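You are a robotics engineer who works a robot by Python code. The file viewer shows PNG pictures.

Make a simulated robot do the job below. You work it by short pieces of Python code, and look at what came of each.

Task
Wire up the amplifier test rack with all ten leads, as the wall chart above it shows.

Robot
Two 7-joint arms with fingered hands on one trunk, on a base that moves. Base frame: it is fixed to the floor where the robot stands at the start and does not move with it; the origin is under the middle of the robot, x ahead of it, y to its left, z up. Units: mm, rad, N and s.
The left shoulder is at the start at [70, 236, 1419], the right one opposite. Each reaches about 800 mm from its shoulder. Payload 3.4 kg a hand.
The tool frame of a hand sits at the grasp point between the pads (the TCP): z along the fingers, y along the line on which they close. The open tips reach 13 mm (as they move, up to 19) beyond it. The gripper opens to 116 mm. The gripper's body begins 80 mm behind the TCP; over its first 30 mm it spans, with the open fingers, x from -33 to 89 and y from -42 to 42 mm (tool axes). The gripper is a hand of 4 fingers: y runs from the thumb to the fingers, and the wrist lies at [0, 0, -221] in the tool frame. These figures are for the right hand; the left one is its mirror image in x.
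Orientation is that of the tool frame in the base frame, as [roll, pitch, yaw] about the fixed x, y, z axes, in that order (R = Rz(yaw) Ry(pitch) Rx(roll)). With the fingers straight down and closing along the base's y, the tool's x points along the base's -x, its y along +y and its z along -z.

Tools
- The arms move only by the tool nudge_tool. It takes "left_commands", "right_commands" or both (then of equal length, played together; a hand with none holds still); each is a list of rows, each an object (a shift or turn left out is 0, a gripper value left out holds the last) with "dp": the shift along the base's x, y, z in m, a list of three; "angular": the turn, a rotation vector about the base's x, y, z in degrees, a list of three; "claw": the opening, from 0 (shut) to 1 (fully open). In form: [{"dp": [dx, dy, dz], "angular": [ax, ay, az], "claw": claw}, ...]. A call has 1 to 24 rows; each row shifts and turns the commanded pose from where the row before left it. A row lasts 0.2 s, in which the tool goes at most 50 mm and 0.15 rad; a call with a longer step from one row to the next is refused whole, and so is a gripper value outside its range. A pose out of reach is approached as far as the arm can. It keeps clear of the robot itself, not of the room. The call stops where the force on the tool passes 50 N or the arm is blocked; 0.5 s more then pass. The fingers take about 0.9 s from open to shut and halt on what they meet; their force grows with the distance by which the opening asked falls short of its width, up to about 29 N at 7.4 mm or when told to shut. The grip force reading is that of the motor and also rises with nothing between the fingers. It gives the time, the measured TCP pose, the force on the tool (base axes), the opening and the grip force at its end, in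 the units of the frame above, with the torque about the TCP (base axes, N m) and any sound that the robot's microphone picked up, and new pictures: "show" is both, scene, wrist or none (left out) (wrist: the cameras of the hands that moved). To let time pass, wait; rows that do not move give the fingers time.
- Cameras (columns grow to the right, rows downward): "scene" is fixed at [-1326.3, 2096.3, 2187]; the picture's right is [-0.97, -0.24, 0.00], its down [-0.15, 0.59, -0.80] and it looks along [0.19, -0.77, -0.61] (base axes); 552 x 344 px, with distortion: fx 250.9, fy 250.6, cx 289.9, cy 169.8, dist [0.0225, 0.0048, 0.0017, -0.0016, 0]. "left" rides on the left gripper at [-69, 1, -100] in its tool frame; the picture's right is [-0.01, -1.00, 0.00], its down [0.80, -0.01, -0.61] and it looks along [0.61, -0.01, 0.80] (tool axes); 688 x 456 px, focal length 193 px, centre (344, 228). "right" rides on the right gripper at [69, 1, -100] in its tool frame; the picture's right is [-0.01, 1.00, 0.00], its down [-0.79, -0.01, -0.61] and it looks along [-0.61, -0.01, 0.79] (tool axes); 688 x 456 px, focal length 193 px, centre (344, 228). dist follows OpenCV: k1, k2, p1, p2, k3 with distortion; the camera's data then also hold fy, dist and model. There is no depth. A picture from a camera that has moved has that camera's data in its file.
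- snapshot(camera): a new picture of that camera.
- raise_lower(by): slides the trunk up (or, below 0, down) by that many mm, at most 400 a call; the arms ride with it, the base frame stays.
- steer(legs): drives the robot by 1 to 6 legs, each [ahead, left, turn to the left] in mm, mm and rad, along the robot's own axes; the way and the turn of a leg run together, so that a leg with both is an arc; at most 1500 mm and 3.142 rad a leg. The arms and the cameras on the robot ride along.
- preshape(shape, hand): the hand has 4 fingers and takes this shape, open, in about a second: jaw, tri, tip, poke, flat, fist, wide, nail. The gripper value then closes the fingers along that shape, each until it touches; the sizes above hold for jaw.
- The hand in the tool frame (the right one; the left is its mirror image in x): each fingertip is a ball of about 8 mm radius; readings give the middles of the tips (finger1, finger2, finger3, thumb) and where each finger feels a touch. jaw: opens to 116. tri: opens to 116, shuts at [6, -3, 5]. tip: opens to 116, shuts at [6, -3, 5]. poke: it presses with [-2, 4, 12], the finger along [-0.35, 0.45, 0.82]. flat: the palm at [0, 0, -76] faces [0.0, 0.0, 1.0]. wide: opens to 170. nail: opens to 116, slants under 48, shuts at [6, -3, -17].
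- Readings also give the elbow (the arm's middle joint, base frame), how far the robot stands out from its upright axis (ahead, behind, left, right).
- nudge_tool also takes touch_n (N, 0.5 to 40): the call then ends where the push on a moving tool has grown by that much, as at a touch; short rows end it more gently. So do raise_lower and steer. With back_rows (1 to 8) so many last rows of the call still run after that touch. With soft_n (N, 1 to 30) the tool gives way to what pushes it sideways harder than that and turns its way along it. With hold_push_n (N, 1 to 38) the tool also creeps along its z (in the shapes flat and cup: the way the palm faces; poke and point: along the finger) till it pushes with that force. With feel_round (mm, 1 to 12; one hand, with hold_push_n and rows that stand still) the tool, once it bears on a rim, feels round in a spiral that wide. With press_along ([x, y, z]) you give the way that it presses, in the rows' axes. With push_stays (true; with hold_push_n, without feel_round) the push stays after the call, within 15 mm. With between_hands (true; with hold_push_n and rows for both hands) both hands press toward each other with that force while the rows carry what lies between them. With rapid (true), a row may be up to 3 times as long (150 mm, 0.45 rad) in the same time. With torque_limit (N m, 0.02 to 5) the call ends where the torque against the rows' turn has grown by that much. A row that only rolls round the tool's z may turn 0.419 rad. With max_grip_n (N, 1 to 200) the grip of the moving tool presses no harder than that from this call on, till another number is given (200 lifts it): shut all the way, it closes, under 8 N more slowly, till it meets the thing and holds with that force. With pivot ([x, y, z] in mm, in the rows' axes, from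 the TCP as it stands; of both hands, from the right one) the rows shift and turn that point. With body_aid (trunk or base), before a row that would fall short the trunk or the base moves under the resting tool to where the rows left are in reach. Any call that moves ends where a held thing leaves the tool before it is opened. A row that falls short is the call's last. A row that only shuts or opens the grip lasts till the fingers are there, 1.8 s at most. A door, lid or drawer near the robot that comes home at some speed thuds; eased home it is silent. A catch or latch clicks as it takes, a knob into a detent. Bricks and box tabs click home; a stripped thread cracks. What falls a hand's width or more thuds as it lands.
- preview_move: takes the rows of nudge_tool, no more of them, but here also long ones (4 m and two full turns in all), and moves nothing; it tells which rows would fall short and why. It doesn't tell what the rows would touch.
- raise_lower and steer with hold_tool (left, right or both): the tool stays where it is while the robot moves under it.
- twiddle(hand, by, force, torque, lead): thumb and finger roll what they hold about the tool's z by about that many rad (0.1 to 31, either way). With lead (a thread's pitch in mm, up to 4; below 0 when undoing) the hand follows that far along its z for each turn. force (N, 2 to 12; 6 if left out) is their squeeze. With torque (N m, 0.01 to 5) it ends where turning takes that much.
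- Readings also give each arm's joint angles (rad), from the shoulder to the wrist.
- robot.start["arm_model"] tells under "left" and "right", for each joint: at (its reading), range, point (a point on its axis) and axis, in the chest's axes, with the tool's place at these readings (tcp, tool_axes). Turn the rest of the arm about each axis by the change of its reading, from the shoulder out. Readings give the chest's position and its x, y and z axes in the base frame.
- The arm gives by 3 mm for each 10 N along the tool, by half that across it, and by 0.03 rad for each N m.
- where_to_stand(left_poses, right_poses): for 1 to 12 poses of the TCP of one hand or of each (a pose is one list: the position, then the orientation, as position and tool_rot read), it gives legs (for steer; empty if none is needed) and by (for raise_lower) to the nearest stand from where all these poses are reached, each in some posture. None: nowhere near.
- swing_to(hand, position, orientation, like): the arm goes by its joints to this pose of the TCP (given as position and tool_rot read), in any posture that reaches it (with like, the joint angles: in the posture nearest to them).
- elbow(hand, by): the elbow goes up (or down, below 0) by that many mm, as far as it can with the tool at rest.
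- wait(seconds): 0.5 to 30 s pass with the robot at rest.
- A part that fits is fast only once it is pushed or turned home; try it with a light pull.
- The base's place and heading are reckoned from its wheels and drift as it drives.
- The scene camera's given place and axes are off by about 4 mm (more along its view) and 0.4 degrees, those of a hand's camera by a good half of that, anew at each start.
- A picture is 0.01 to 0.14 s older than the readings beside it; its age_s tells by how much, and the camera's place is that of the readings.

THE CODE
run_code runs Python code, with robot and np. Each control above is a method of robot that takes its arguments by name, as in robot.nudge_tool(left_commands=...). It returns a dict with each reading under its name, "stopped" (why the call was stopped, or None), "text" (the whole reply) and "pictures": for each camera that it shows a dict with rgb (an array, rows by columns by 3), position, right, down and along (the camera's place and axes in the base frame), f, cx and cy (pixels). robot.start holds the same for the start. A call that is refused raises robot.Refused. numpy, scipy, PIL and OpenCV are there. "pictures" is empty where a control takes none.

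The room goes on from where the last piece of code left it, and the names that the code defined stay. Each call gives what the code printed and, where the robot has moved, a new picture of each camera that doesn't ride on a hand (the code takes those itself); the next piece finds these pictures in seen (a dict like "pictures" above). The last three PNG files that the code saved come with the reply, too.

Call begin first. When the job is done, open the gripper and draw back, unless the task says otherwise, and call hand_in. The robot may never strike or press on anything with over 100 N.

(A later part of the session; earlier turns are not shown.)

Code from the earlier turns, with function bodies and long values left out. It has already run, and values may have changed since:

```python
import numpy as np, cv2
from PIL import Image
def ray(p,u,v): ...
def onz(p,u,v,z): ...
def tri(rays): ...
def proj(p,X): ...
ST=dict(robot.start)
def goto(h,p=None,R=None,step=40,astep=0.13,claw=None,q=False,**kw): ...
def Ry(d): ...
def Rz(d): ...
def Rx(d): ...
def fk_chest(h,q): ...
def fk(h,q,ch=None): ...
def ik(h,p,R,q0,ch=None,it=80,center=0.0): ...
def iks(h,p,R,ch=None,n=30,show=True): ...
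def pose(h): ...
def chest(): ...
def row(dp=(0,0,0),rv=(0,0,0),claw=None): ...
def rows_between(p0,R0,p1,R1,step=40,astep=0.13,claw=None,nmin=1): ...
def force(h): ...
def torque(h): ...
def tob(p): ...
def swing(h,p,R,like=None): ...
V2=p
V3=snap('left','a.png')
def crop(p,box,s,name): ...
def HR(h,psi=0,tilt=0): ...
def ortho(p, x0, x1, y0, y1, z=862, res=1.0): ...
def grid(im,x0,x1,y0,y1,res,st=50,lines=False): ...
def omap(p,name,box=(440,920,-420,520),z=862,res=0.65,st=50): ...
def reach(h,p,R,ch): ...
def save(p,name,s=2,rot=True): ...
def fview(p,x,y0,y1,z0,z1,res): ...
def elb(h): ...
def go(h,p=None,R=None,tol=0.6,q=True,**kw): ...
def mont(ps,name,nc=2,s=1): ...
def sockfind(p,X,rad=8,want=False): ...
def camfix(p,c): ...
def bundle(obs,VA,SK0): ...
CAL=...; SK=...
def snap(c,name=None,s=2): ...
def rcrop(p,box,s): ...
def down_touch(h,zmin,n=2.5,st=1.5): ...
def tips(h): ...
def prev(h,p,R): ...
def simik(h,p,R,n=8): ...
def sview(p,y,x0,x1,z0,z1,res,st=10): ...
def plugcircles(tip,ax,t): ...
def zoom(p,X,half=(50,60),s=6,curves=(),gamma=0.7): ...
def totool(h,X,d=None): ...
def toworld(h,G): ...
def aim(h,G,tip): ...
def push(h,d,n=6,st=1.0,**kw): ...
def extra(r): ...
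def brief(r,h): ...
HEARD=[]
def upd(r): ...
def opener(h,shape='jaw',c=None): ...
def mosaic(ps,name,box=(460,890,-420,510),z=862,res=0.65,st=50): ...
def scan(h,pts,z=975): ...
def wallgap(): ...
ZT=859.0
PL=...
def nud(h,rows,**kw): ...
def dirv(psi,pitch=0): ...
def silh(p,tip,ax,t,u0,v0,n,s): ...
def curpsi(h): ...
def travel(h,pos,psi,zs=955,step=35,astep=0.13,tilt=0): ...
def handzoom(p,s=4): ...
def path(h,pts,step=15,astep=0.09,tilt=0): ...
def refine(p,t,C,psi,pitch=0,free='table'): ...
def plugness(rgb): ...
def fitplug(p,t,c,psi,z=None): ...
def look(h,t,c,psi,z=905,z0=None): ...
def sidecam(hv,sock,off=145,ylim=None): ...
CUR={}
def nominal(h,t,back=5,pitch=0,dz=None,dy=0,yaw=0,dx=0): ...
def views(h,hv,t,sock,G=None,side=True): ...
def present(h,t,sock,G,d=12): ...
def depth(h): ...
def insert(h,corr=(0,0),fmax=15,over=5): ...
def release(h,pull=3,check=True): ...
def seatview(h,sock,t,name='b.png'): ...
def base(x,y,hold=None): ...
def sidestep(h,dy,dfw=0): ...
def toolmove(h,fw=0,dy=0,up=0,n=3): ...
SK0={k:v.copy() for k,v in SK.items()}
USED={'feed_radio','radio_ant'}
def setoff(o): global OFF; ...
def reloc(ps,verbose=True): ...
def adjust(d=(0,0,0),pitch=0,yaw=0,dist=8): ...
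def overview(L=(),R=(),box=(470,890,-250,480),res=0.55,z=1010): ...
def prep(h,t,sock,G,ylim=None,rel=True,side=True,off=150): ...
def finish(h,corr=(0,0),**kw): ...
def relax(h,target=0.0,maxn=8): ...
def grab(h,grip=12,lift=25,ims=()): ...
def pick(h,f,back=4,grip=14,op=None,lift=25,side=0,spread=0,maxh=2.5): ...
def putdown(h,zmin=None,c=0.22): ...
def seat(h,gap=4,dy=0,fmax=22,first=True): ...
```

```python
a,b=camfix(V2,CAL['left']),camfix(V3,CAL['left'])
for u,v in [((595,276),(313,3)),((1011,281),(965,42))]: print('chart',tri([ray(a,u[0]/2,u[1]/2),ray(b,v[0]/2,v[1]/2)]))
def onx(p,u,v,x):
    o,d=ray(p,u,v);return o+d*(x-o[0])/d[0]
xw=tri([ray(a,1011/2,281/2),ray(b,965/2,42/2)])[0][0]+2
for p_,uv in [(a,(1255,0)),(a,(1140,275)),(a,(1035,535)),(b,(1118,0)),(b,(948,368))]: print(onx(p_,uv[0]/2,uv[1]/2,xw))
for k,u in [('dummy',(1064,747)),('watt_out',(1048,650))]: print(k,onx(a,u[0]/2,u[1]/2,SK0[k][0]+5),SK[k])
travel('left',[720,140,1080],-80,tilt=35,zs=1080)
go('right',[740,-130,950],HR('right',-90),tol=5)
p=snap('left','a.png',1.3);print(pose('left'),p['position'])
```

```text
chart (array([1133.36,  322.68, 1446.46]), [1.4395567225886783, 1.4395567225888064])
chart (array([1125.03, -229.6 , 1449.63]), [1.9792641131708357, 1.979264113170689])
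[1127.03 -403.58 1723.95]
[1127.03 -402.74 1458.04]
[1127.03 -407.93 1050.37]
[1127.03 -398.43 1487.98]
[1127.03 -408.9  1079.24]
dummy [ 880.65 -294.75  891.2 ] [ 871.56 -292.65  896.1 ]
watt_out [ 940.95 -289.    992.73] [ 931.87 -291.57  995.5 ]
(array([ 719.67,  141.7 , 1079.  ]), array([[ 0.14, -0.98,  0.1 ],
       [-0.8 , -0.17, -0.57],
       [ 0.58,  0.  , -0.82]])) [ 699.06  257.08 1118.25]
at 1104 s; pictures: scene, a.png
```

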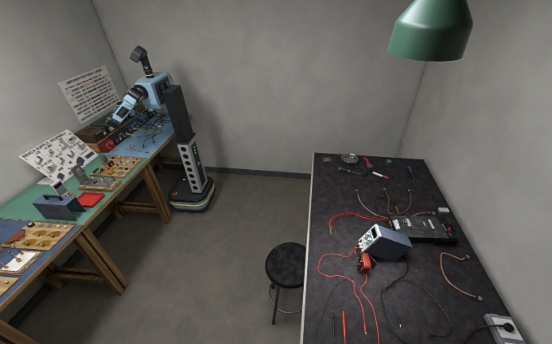

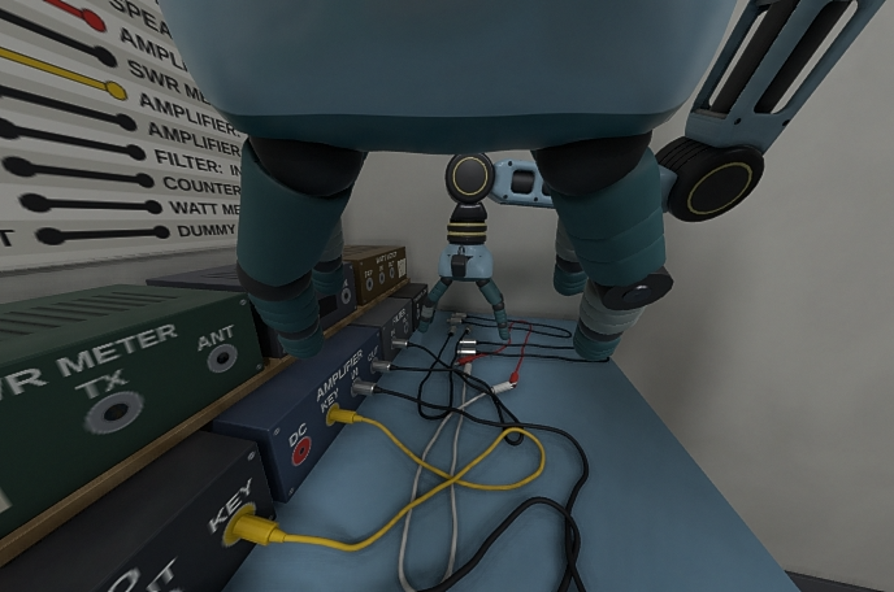

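```python
go('right',[735,-60,960],HR('right',0),tol=2)
go('left',[715,150,1010],HR('left',-90,45),tol=5)
p=snap('left');pp=pose('right')[0];print(pp,p['position'])
Image.fromarray(sview(p,pp[1],pp[0]-130,pp[0]+110,pp[2]-30,pp[2]+290,0.4,20)).save('a.png')
```

```text
[734.34 -60.76 958.7 ] [ 714.11  273.07 1030.1 ]
at 1109 s; pictures: scene, a.png
```

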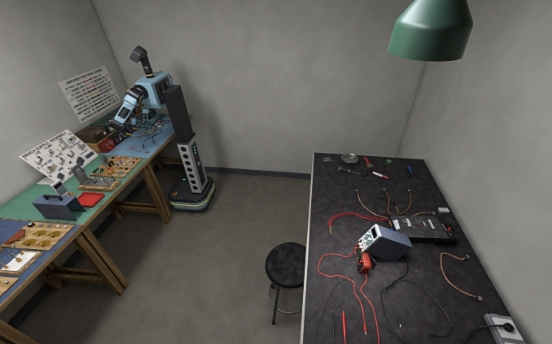

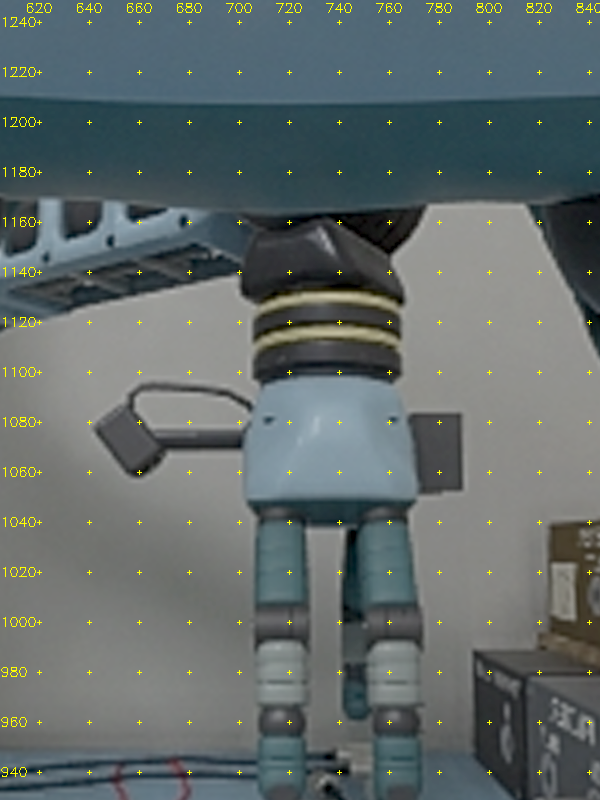

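```python
goto('left',[700,300,1030],HR('left',-40,20),q=True);travel('left',[700,380,1020],0,zs=1020)
base(350,135,hold='both')
f=look('right','coax',(783,-271),-93);print(wallgap())
Image.fromarray(f['im']).save('a.png');save(f['p'],'b.png',1.1)
```

```text
base [353.1 134.1   0. ] None L [ 699.  382. 1031.] R [734. -59. 958.]
  coarse [ 782.62 -274.82  867.4 ] -94.0
plug [ 782.91 -271.16  867.4 ] -93.9 score 0.51
109.25327273467417
at 1122 s; pictures: scene, a.png, b.png
```

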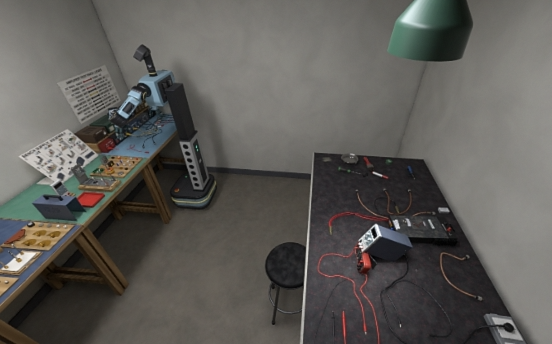

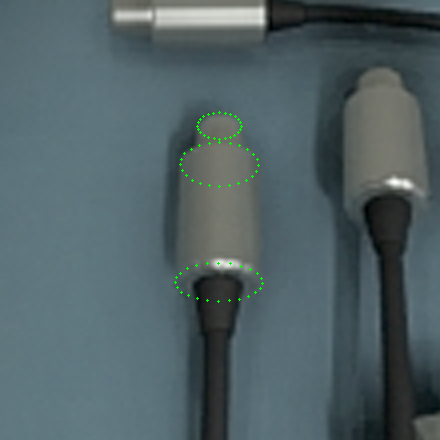

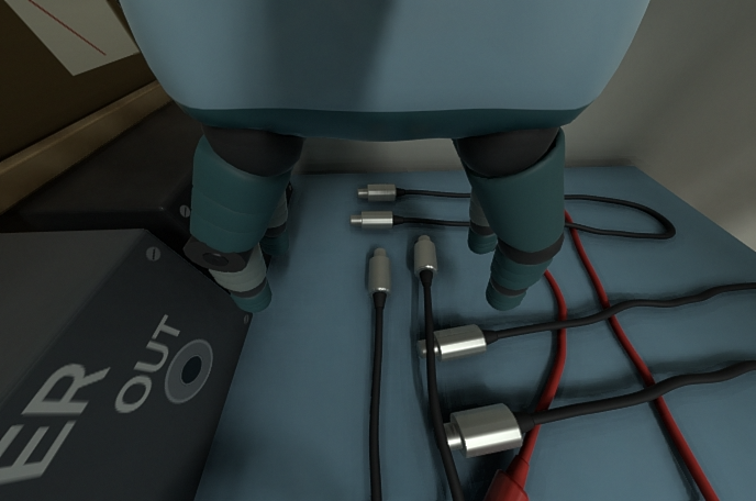

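```python
upd(robot.preshape(shape='nail',hand='right'));nud('right',[row(claw=0.19)])
P_=f['c']-dirv(f['psi'])*22
r=goto('right',[P_[0],P_[1],873],HR('right',f['psi']),step=5,touch_n=3)
if not r['stopped']: print(pick('right',f,back=3,op=0.19))
```

```text
right t 1127.0  p [ 786.  -249.9  873.8] z [-0.  0. -1.] y [ 1.   -0.07 -0.  ] F [-0.7  0.6 -0.4] w 22.1 g 0.1
   first touch z 857.1 now 856.8 mat 851.2 None
NOT ON THE MAT
False
at 1133 s; pictures: scene, a.png
```

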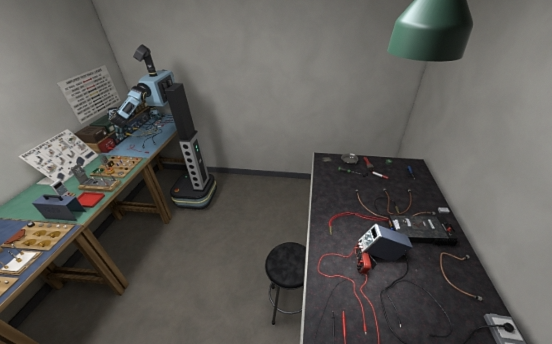

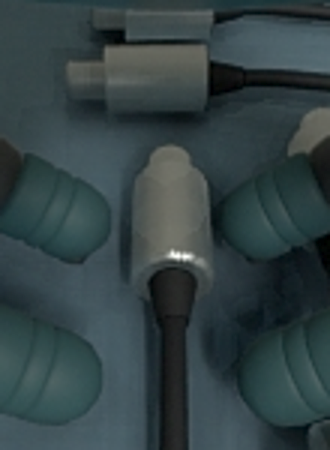

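```python
def tiltpick(h,f,back=0,tilt=-10,grip=12,op=None,side=0,maxh=2.5,lift=25):
    m=PL[f['t']];psi=f['psi'];R=HR(h,psi,tilt);s=1 if h=='left' else -1
    op=(2*m['r']+7)/116 if op is None else op
    if ST[h+'_shape']!='nail': upd(robot.preshape(shape='nail',hand=h))
    nud(h,[row(claw=op)])
    pin=f['c']-dirv(psi)*back+dirv(psi+90)*side;pin[2]=ZT+9.9
    P=pin-R@np.array([19*s,0,-17.5])
    if pose(h)[0][2]<P[2]+18: nud(h,[row([0,0,5])]*4)
    go(h,P+[0,0,22],R,tol=1,step=15)
    nud(h,[row([0,0,-2.5])]*10,touch_n=2.5);nud(h,[row()]*4,hold_push_n=4)
    print('   above mat',round(pose(h)[0][2]-P[2],1),ST.get(h+'_touch'));p1=snap(h)
    if pose(h)[0][2]>P[2]+maxh: print('NOT ON THE MAT');mont([handzoom(p1,3)],'a.png',1);return False
    return grab(h,grip,lift,[p1])
ok=tiltpick('right',f,back=0,tilt=-10,op=0.19)
if ok:
    go('right',[775,-250,900],HR('right',-70,-10),tol=4,step=15)
    path('right',[(775,-255,895,-35),(812,-268,872,-8)],step=12,tilt=-8);tips('right')
    p=snap('right','b.png',1.1)
```

```text
above mat 3.9 [None, None, [-19.8, -35.5, -19.4], None]
NOT ON THE MAT
at 1140 s; pictures: scene, a.png
```

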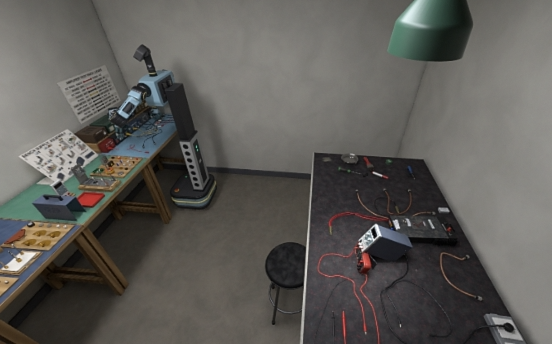

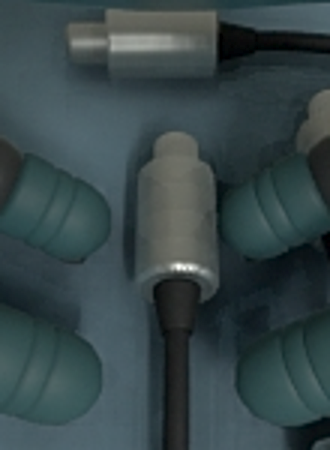

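```python
p=snap('right');Image.fromarray(np.hstack([handzoom(p,4),cv2.resize(p['rgb'],(905,600))])).save('a.png')
print(pose('right'),force('right'),f['c'],f['psi']);tips('right');print(PL)
```

```text
(array([ 784.34, -249.42,  858.9 ]), array([[ 0.07,  1.  ,  0.01],
       [ 0.98, -0.07,  0.17],
       [ 0.17, -0.  , -0.99]])) [0.07 0.49 4.1 ] [ 782.91 -271.16  867.4 ] -93.94003626248642
   tips [[19.3, 18.1, -18.2], [-18.8, 19.3, -16.6], [-19.0, -17.7, -18.3], [18.5, -18.6, -17.3]] touch [None, None, [-19.8, -35.5, -19.4], None]
{'dc': {'r': 6.1, 'L': 28, 'pr': 2.75, 'pl': 9.3}, 'coax': {'r': 8.4, 'L': 27.5, 'pr': 4.9, 'pl': 10.5}, 'jack': {'r': 6, 'L': 29, 'pr': 1.75, 'pl': 13.5}, 'rca': {'r': 6.5, 'L': 28, 'pr': 3.6, 'pl': 8.5}}
at 1140 s; pictures: a.png
```

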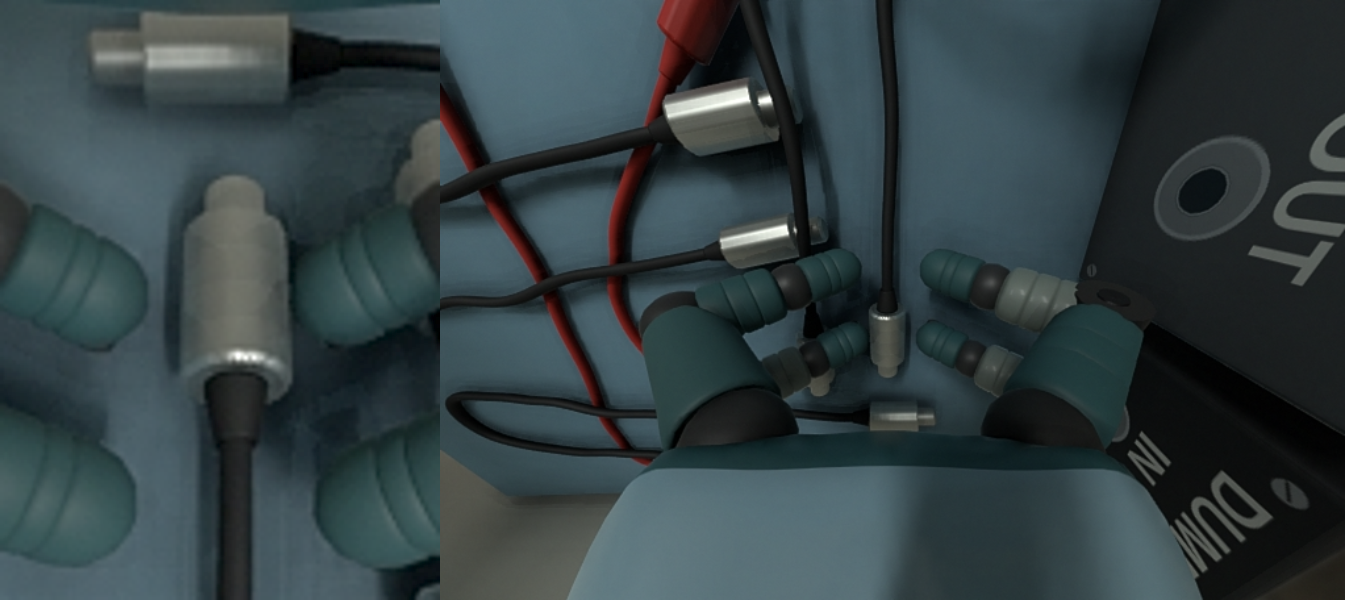

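```python
h='right'
r=nud(h,[row([-2,0.5,0])]*4+[row()]*2,hold_push_n=4);brief(r,h);tips(h)
r=nud(h,[row(claw=0.25),row(claw=0.3),row(),row(claw=0.2),row()],hold_push_n=4);brief(r,h);tips(h)
r=nud(h,[row()]*4,hold_push_n=4);brief(r,h);tips(h)
p=snap('right');Image.fromarray(np.hstack([handzoom(p,4),cv2.resize(p['rgb'],(905,600))])).save('a.png')
```

```text
right t 1141.7  p [ 778.6 -246.9  860.8] z [ 0.01  0.17 -0.99] y [ 1.   -0.06 -0.  ] F [ 3.6 -1.7  5.9] w 21.5 g 0.0
   tips [[19.3, 18.1, -18.2], [-18.8, 19.3, -16.6], [-19.2, -17.0, -18.9], [18.5, -18.6, -17.3]] touch [None, None, [-20.5, -27.9, -17.4], None]
right t 1144.0  p [ 776.8 -246.1  856.4] z [ 0.01  0.17 -0.99] y [ 1.   -0.07  0.  ] F [0.6 0.4 0.6] w 22.4 g 0.1
   tips [[19.3, 18.1, -18.2], [-19.0, 20.8, -16.3], [-18.3, -20.2, -17.5], [19.3, -19.3, -18.0]] touch [None, None, [-18.8, -44.3, -25.2], None]
right t 1145.0  p [ 776.7 -246.2  856. ] z [ 0.01  0.17 -0.98] y [ 1.   -0.07  0.  ] F [-0.  -0.3  2.8] w 23.5 g 0.0
   tips [[19.3, 18.1, -18.2], [-19.0, 20.8, -16.3], [-18.3, -20.2, -17.5], [18.5, -20.0, -16.9]] touch [None, None, [-23.2, -18.2, -7.9], None]
at 1145 s; pictures: scene, a.png
```

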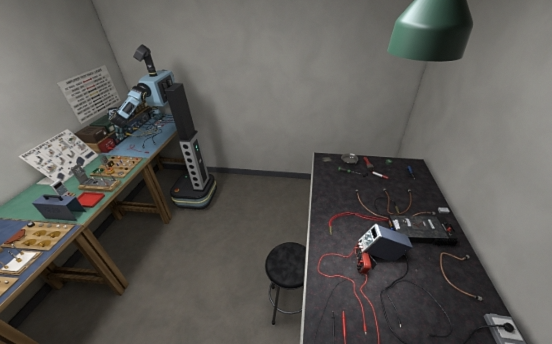

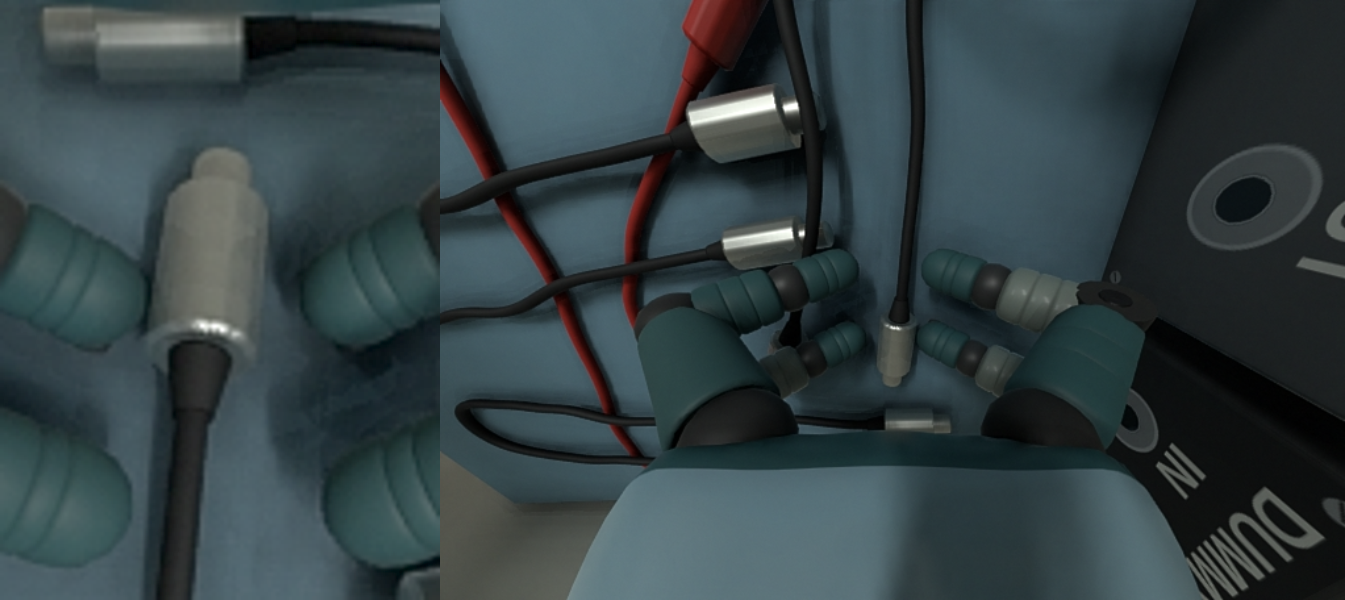

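```python
r=nud(h,[row([0.7,-0.8,0])]*3+[row()]*2,hold_push_n=4);brief(r,h)
ok=grab('right',12,25,[snap('right')]);print(ok)
```

```text
right t 1146.4  p [ 778.  -247.3  854.7] z [ 0.01  0.17 -0.99] y [ 1.   -0.07  0.  ] F [-0.5  1.2  5.7] w 23.8 g 0.0
right t 1149.9  p [ 778.9 -248.3  878.5] z [ 0.01  0.17 -0.99] y [ 1.   -0.07  0.  ] F [-0.2 -0.9 -0.4] w 0.2 g 5.5
   tips [[18.6, 7.2, -16.1], [-18.3, 14.0, -17.8], [-19.2, -14.3, -18.6], [18.1, -4.9, -16.0]] touch [None, [-18.6, 8.5, -17.8], [-18.7, -8.3, -18.1], None]
True
at 1150 s; pictures: scene, a.png
```

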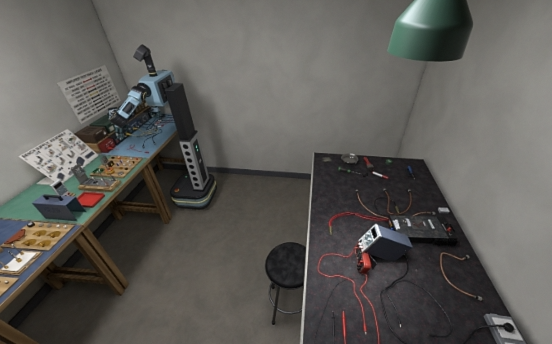

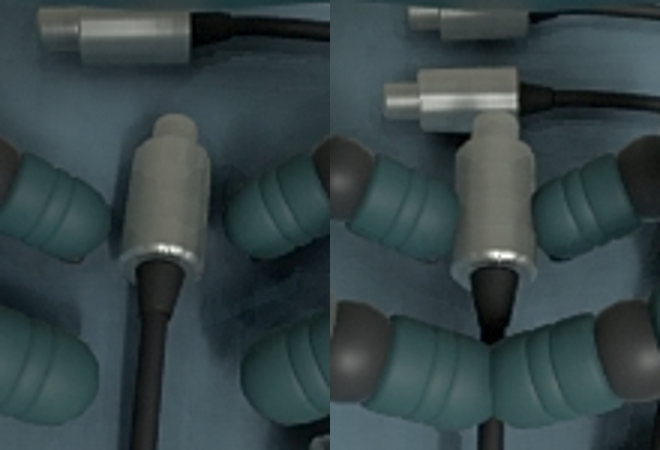

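```python
path('right',[(766,-248,900,-94),(766,-252,900,0),(806,-262,885,0)],tilt=-10)
p=snap('right');tips('right')
Image.fromarray(np.hstack([handzoom(p,4),cv2.resize(p['rgb'],(905,600))])).save('a.png')
```

```text
right t 1158.7  p [ 803.9 -261.   884.8] z [-0.17  0.   -0.98] y [-0.  1.  0.] F [ 0.3  0.8 -0.8] w 0.2 g 5.6
   tips [[18.6, 7.2, -16.1], [-18.3, 14.0, -17.8], [-19.2, -13.0, -18.1], [19.5, -4.4, -16.1]] touch [None, [-19.1, 8.2, -17.7], [-19.4, -7.1, -18.0], None]
at 1159 s; pictures: scene, a.png
```

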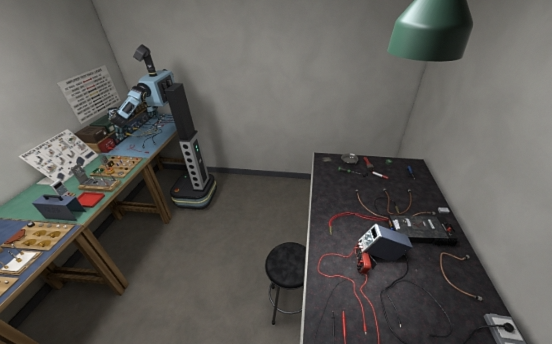

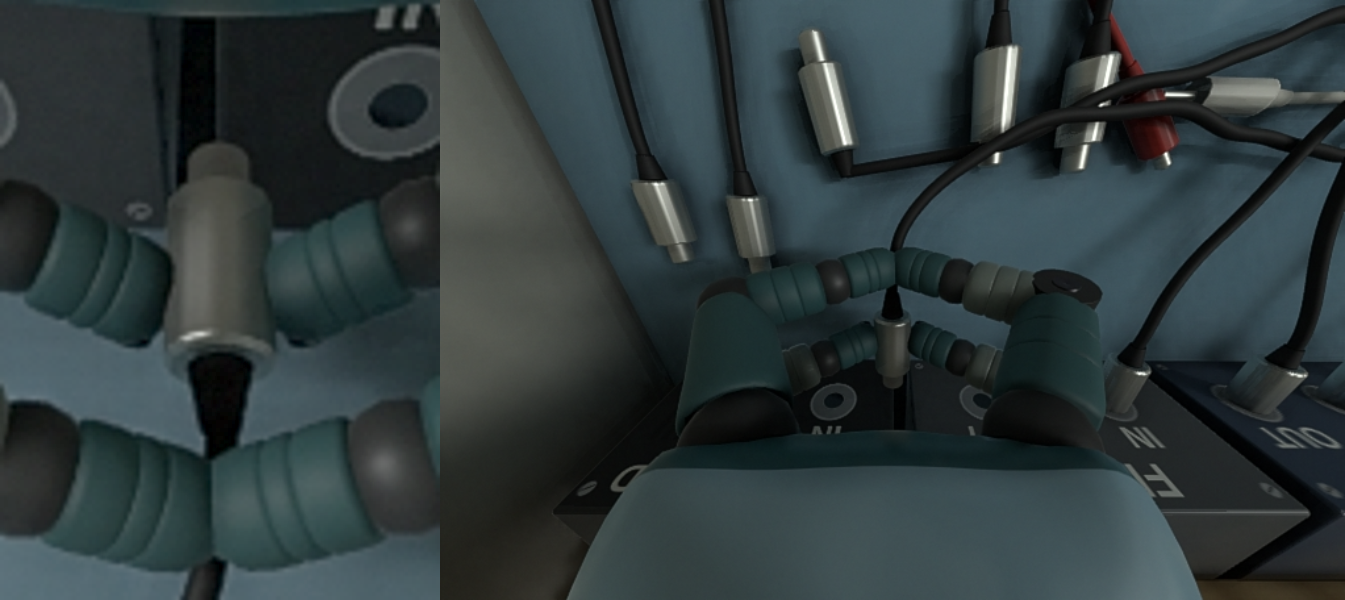

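```python
putdown('right',zmin=855.5)
f=look('right','coax',(828,-261),0,z=905)
Image.fromarray(f['im']).save('a.png')
```

```text
put down at [ 805.9 -262.3  855.3]
  coarse [ 835.8  -265.14  867.4 ] -12.7
plug [ 838.09 -266.09  867.4 ] -12.0 score 0.44
at 1167 s; pictures: scene, a.png
```

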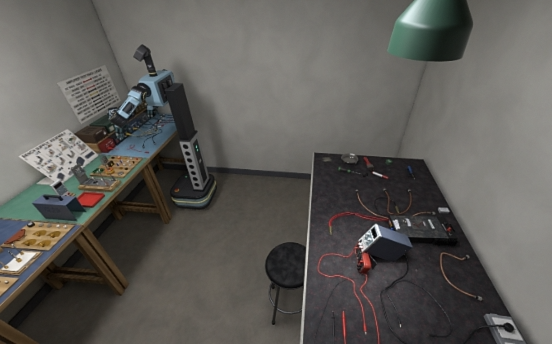

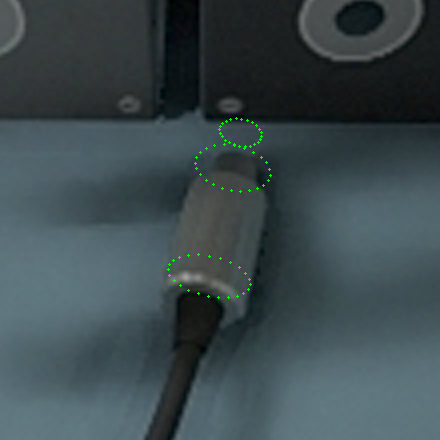

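```python
go('right',[822,-262,900],HR('right',-12),tol=2)
p=snap('right');f=fitplug(p,'coax',(831,-264.5),-12,None);f['p']=p;print(f['c'],f['psi'],f['score'])
Image.fromarray(f['im']).save('a.png')
omap(p,'b.png',(780,880,-320,-210),ZT+8.4,0.15)
```

```text
  coarse [ 834.9  -263.82  867.4 ] -12.9
[ 832.45 -263.21  867.4 ] -13.556625068411991 0.4581736773252487
at 1169 s; pictures: scene, a.png, b.png
```

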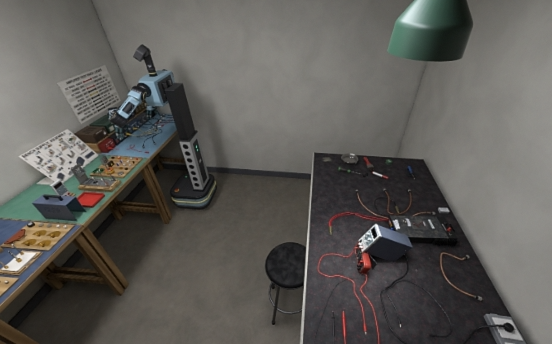

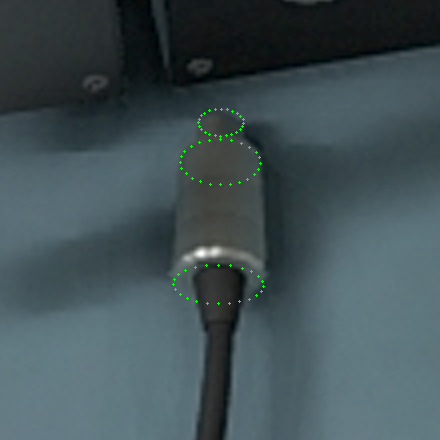

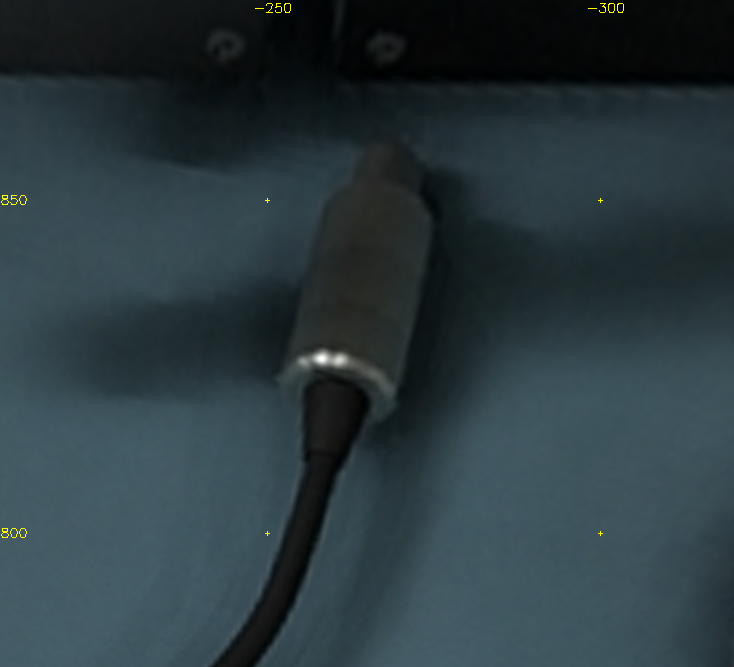

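```python
f['c']=np.array([834,-263.6,867.4]);f['psi']=-13
ok=pick('right',f,back=4,grip=14);print(ok, SK['filt_out'],SK['filt_in'])
```

```text
first touch z 852.8 now 852.4 mat 851.2 [None, [-21.0, 19.4, -8.7], [-19.3, -19.0, -8.3], [17.4, -19.6, -8.2]]
right t 1178.9  p [ 810.7 -257.4  874.2] z [-0.01 -0.   -1.  ] y [ 0.23  0.97 -0.  ] F [-0.5 -0.3 -1.2] w 3.6 g 14.5
   tips [[18.5, 8.2, -18.0], [-18.5, 12.8, -18.2], [-19.1, -13.2, -18.6], [18.7, -7.2, -18.4]] touch [None, [-18.4, 8.3, -17.3], [-19.6, -7.5, -18.9], None]
True [ 872.61 -209.85  896.1 ] [ 873.49 -140.31  896.1 ]
at 1179 s; pictures: scene, a.png
```

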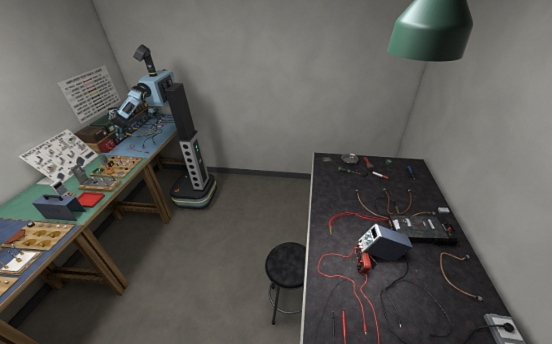

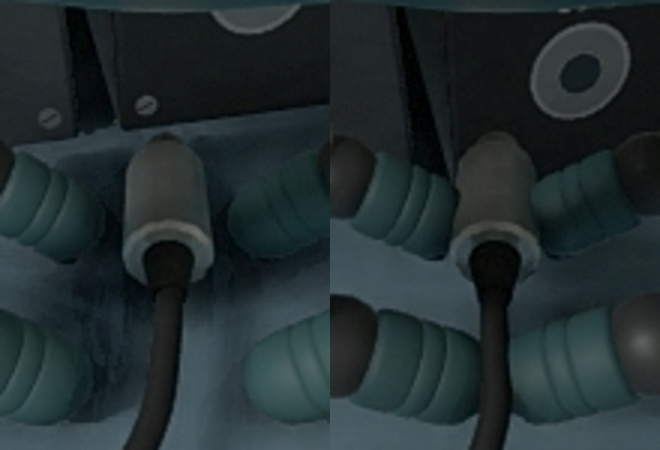

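```python
path('right',[(790,-250,900,-5),(785,-210,900,0)])
prep('right','coax','filt_out',nominal('right','coax',back=4),ylim=20)
```

```text
right t 1180.9  p [ 784.6 -211.9  901. ] z [ 0.  0. -1.] y [-0.  1.  0.] F [ 0.8  0.4 -0.5] w 3.6 g 14.1
left t 1187.8  p [790.2  22.3 929.2] z [ 0.08 -0.63 -0.77] y [-0.99 -0.14  0.  ] F [ 0.1  0.1 -0.4] w 115.5 g 0.1
   q [0.693, 0.173, -1.351, 1.145, 1.203, -0.661, -2.269] elbow [ 602.  392. 1211.]
reloc 5 ['filt_out', 'radio_dc', 'radio_spk', 'amp_dc', 'amp_dc'] off [-2.9 -5.  -8.1] rms px 1.22
right t 1191.5  p [ 810.5 -209.5  879.8] z [-0.01  0.   -1.  ] y [-0.  1.  0.] F [ 1.1 -0.8 -0.4] w 3.6 g 14.7
tip-socket [-13.   -0.4   0. ] axis [ 1.    0.   -0.01]
at 1192 s; pictures: scene, a.png
```

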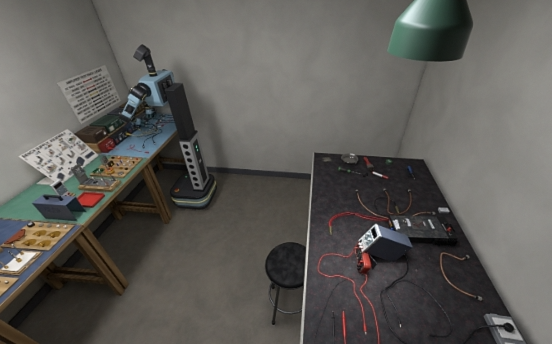

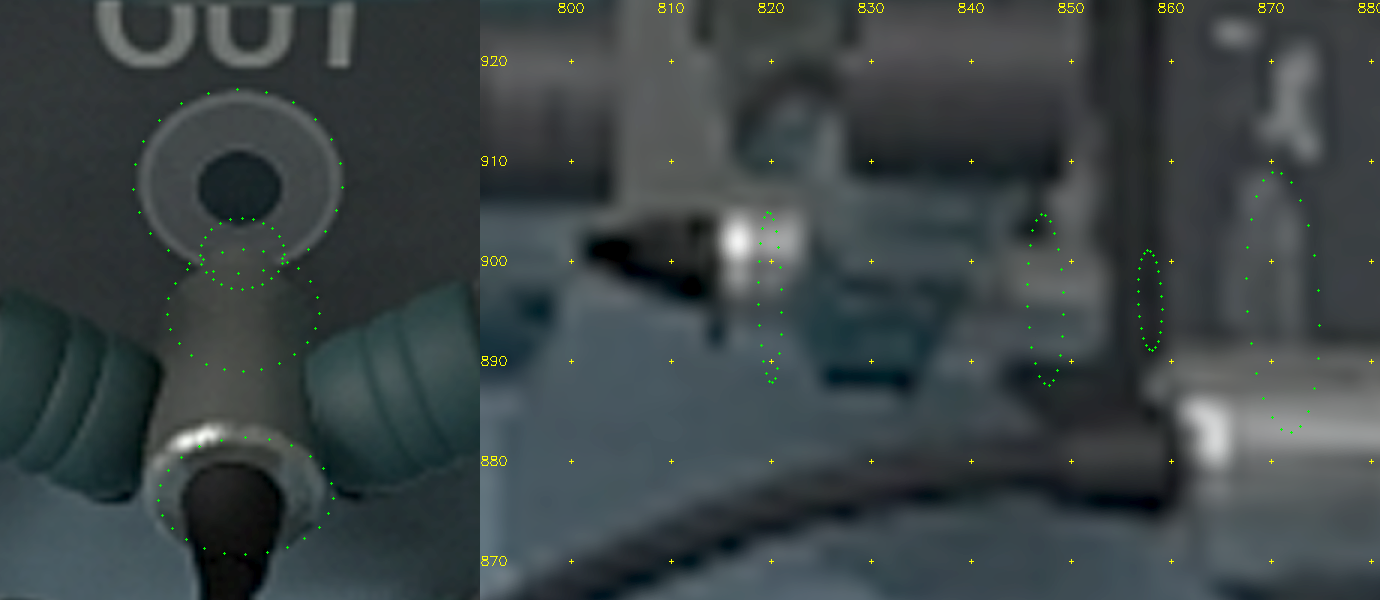

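```python
adjust((-4.5,0.7,0),pitch=-7)
views('right','left','coax','filt_out')
```

```text
right t 1193.6  p [ 822.6 -209.7  873.6] z [ 0.12  0.   -0.99] y [0. 1. 0.] F [0.3 0.7 0.3] w 3.6 g 13.9
tip-socket [-7.8  0.1 -0.9] axis [ 1. -0. -0.]
at 1194 s; pictures: scene, a.png
```

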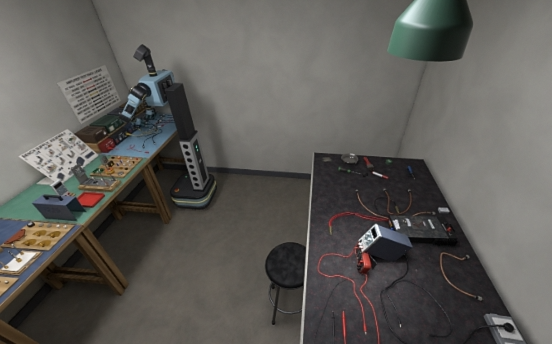

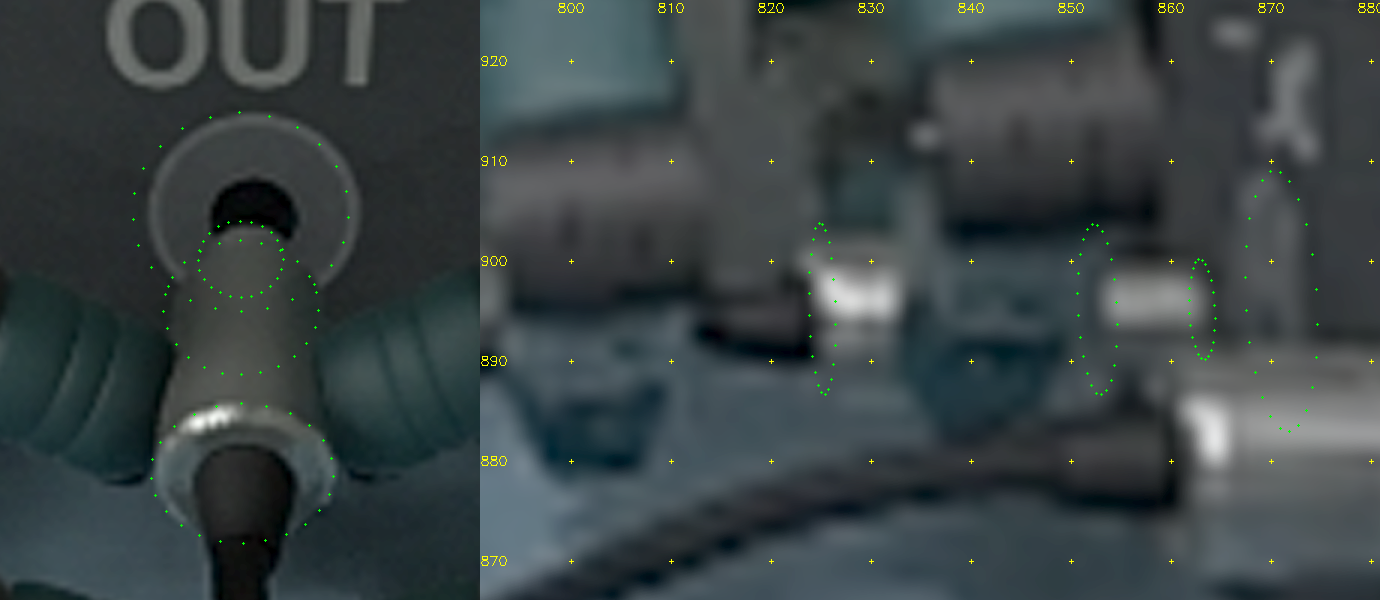

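```python
finish('right',(-1.2,0.9),fmax=16)
```

```text
d [-3.2 -3.2  0.4] F [ 0.9 -0.7 -1.2]
  d [-0.2 -2.2 -0.6] F [-0.3 -0.4 -0.6] g 13.8 
  d [ 0.3 -2.5 -0.2] F [-1.9 -0.  -0.5] g 14.4 
  d [ 2.7 -1.1  0.4] F [-4.6  0.7  0. ] g 14.0 
  d [ 4.  -1.7  1.1] F [-3.6  0.6  0.6] g 14.2 
  d [ 4.9 -1.  -0.1] F [-6.4  2.1 -0.5] g 13.9 
  d [ 5.2 -1.9  0.7] F [-9.4 -0.5  0.4] g 14.0 
  d [ 6.3 -1.9  0.7] F [-10.8   0.9   0.1] g 13.5 
   >>> heard snap at 1203.3
  d [11.  -0.6  0.8] F [-7.5  0.9 -0.6] g 14.2 
  d [11.4 -0.8  0.7] F [-10.9   1.7   0.1]
SNAP
   pull 3.2
   pull moved -0.2
at 1210 s; pictures: scene, b.png
```

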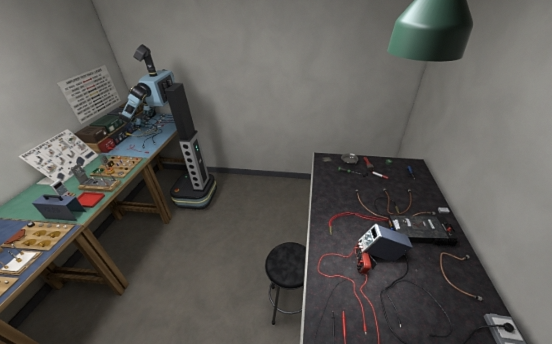

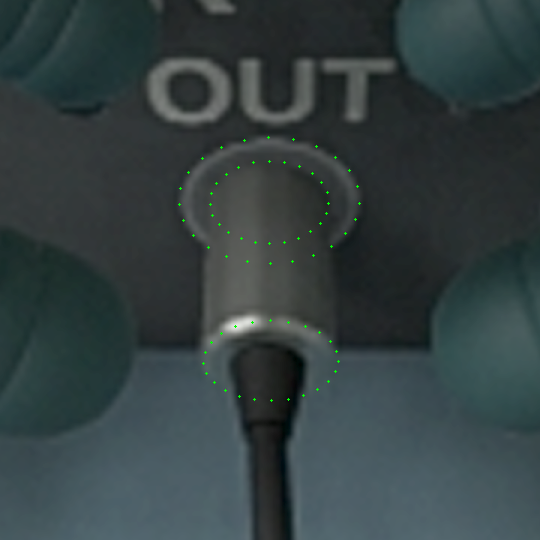

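```python
goto('left',[750,60,1000],HR('left',-40,20));travel('left',[700,300,1020],0,zs=1000)
M=overview(R=[(760,-230),(720,-120),(650,-250)],box=(470,890,-420,100),res=0.42)
```

```text
left t 1212.2  p [ 749.3   59.5 1000.3] z [ 0.27 -0.22 -0.94] y [-0.64 -0.77 -0.  ] F [ 0.2 -0.   0.8] w 115.5 g 0.1
   elbow guard 37 -> 65
   elbow guard 42 -> 82
at 1223 s; pictures: scene, a.png
```

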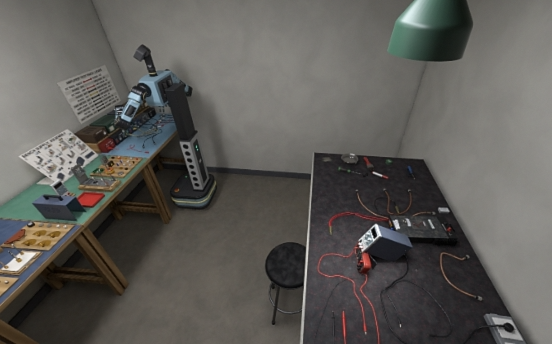

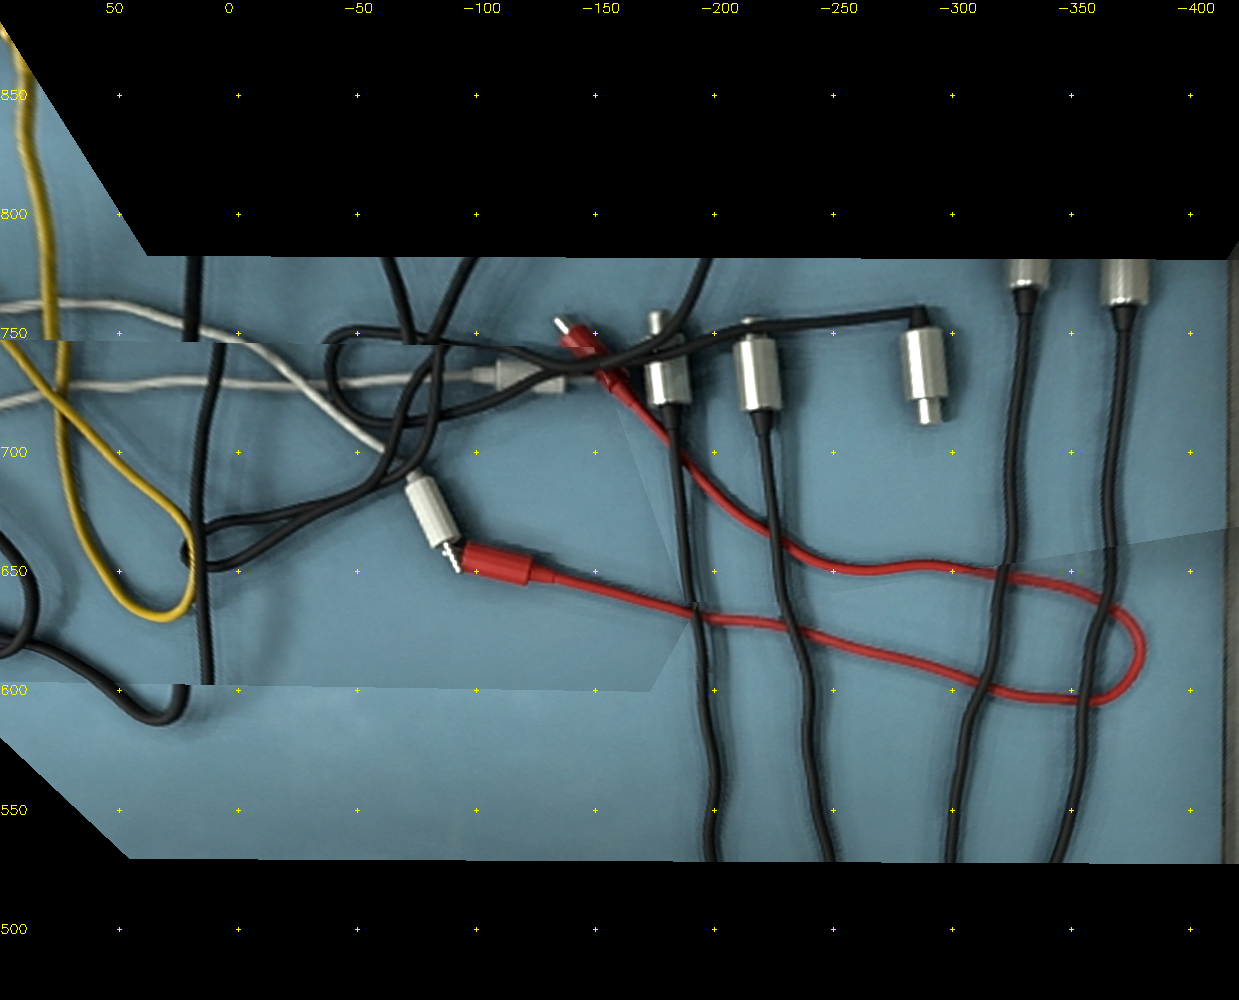

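```python
print(pose('right')[0],wallgap(),ST['right_joints'] if 'right_joints' in ST else [k for k in ST])
travel('right',[740,-240,960],-90,zs=960);print(wallgap())
prev('right',[750,-288,905],HR('right',-175))
```

```text
[ 647.55 -250.12 1009.2 ] 81.81629882320556 ['stopped', 'text', 'time_s', 'left_position', 'left_tool_rot', 'left_wrist_force', 'left_torque', 'left_width', 'left_grip_force', 'left_shape', 'left_fingertips', 'left_joint angles', 'left_elbow', 'right_position', 'right_tool_rot', 'right_wrist_force', 'right_torque', 'right_width', 'right_grip_force', 'right_shape', 'right_fingertips', 'right_joint angles', 'right_elbow', 'trunk travel left (down, up)', 'robot x, y, heading', 'stands out', 'chest position', 'chest axes', 'pictures', 'arm_model', "left joints allow a turn about the tool's z of", 'left_mean force', 'right_mean force', "right joints allow a turn about the tool's z of", 'taken', 'stopped in row 14 (left hand)', 'stopped in row 7 (left hand)', 'stopped in row 11 (left hand)', 'stopped in row 8 (left hand)', 'stopped in row 9 (left hand)', 'heard', 'stopped in row 10 (right hand)', 'stopped in row 4 (right hand)', 'stopped in row 8 (right hand)', 'stopped in row 10 (left hand)', 'stopped in row 9 (right hand)', 'stopped in row 5 (right hand)', 'stopped in row 6 (right hand)', 'stopped in row 7 (right hand)', 'stopped in row 2 (right hand)']
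132.82797382506692
every row is in reach
at 1228 s; pictures: scene
```

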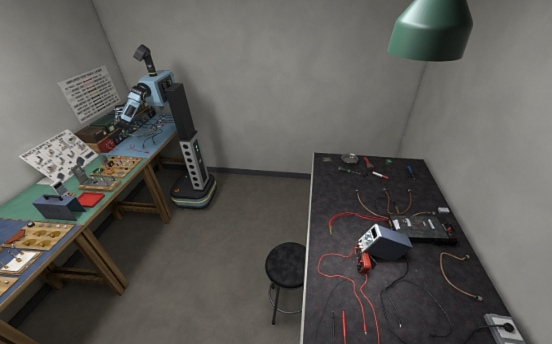

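```python
travel('right',[745,-275,960],-175,zs=960);print(wallgap())
f=look('right','coax',(737,-288),-175);print(wallgap(),ST['right_joint angles'])
Image.fromarray(np.hstack([f['im'],cv2.resize(f['p']['rgb'],(664,440))])).save('a.png')
```

```text
63.09638090759813
  coarse [ 730.26 -288.85  867.4 ] -174.2
plug [ 733.72 -288.33  867.4 ] -174.4 score 0.51
49.47398938231237 [0.201, -0.014, 0.632, 1.415, -0.129, -1.571, 0.866]
at 1233 s; pictures: scene, a.png
```

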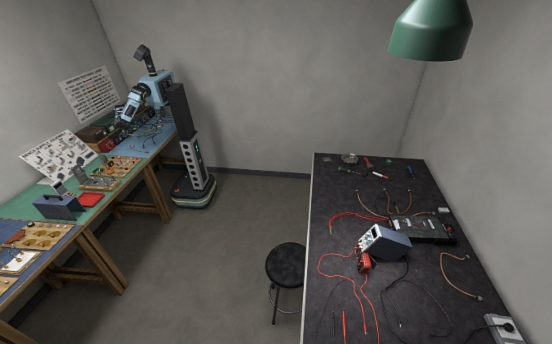

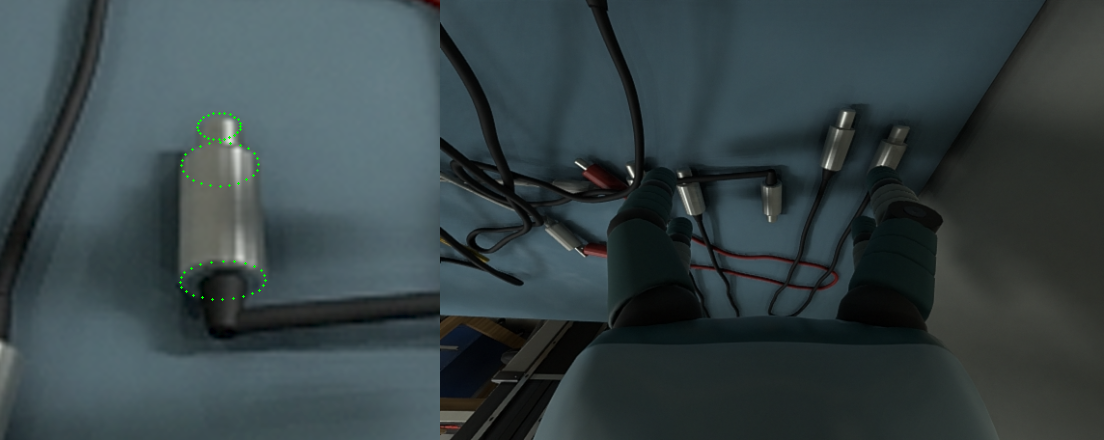

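```python
upd(robot.elbow(hand='right',by=-25));print(wallgap())
ok=pick('right',f,back=3,grip=14,spread=0.1);print(ok,wallgap())
```

```text
49.70047041523503
   first touch z 851.3 now 850.9 mat 851.2 [[18.1, 43.8, -23.5], [-22.0, 19.0, -7.6], [-21.5, -17.6, -9.1], [16.5, -18.6, -8.0]]
right t 1244.2 STOP:stopped in row 2 (right hand): the held thing left the tool p [ 757.8 -287.2  852.5] z [ 0.01 -0.   -1.  ] y [ 0.1  -0.99  0.  ] F [0.7 0.1 0.2] w 3.1 g 14.0
   tips [[18.7, 6.3, -19.8], [-18.2, 13.5, -17.7], [-19.0, -13.9, -17.4], [18.9, -5.1, -18.3]] touch [None, [-18.1, 6.8, -17.9], [-17.3, -8.3, -17.6], None]
True 56.29433615377968
at 1244 s; pictures: scene, a.png
```

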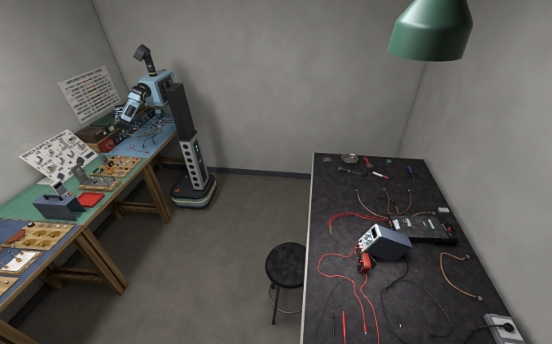

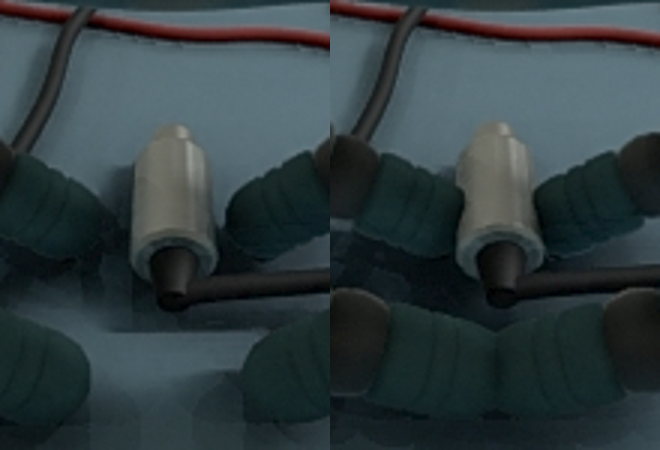

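```python
r=nud('right',[row([0,0,5])]*6);brief(r,'right');tips('right')
p=snap('right');Image.fromarray(np.hstack([handzoom(p,4),cv2.resize(p['rgb'],(905,600))])).save('a.png')
```

```text
right t 1245.7  p [ 757.8 -287.3  881.3] z [ 0.01 -0.   -1.  ] y [ 0.1  -0.99  0.  ] F [-0.1 -0.2  0.1] w 3.1 g 13.7
   tips [[18.7, 6.3, -19.8], [-18.2, 13.5, -17.7], [-19.0, -13.9, -17.4], [18.9, -5.1, -18.3]] touch [None, [-18.3, 6.5, -18.0], [-17.4, -8.0, -17.5], None]
at 1246 s; pictures: scene, a.png
```

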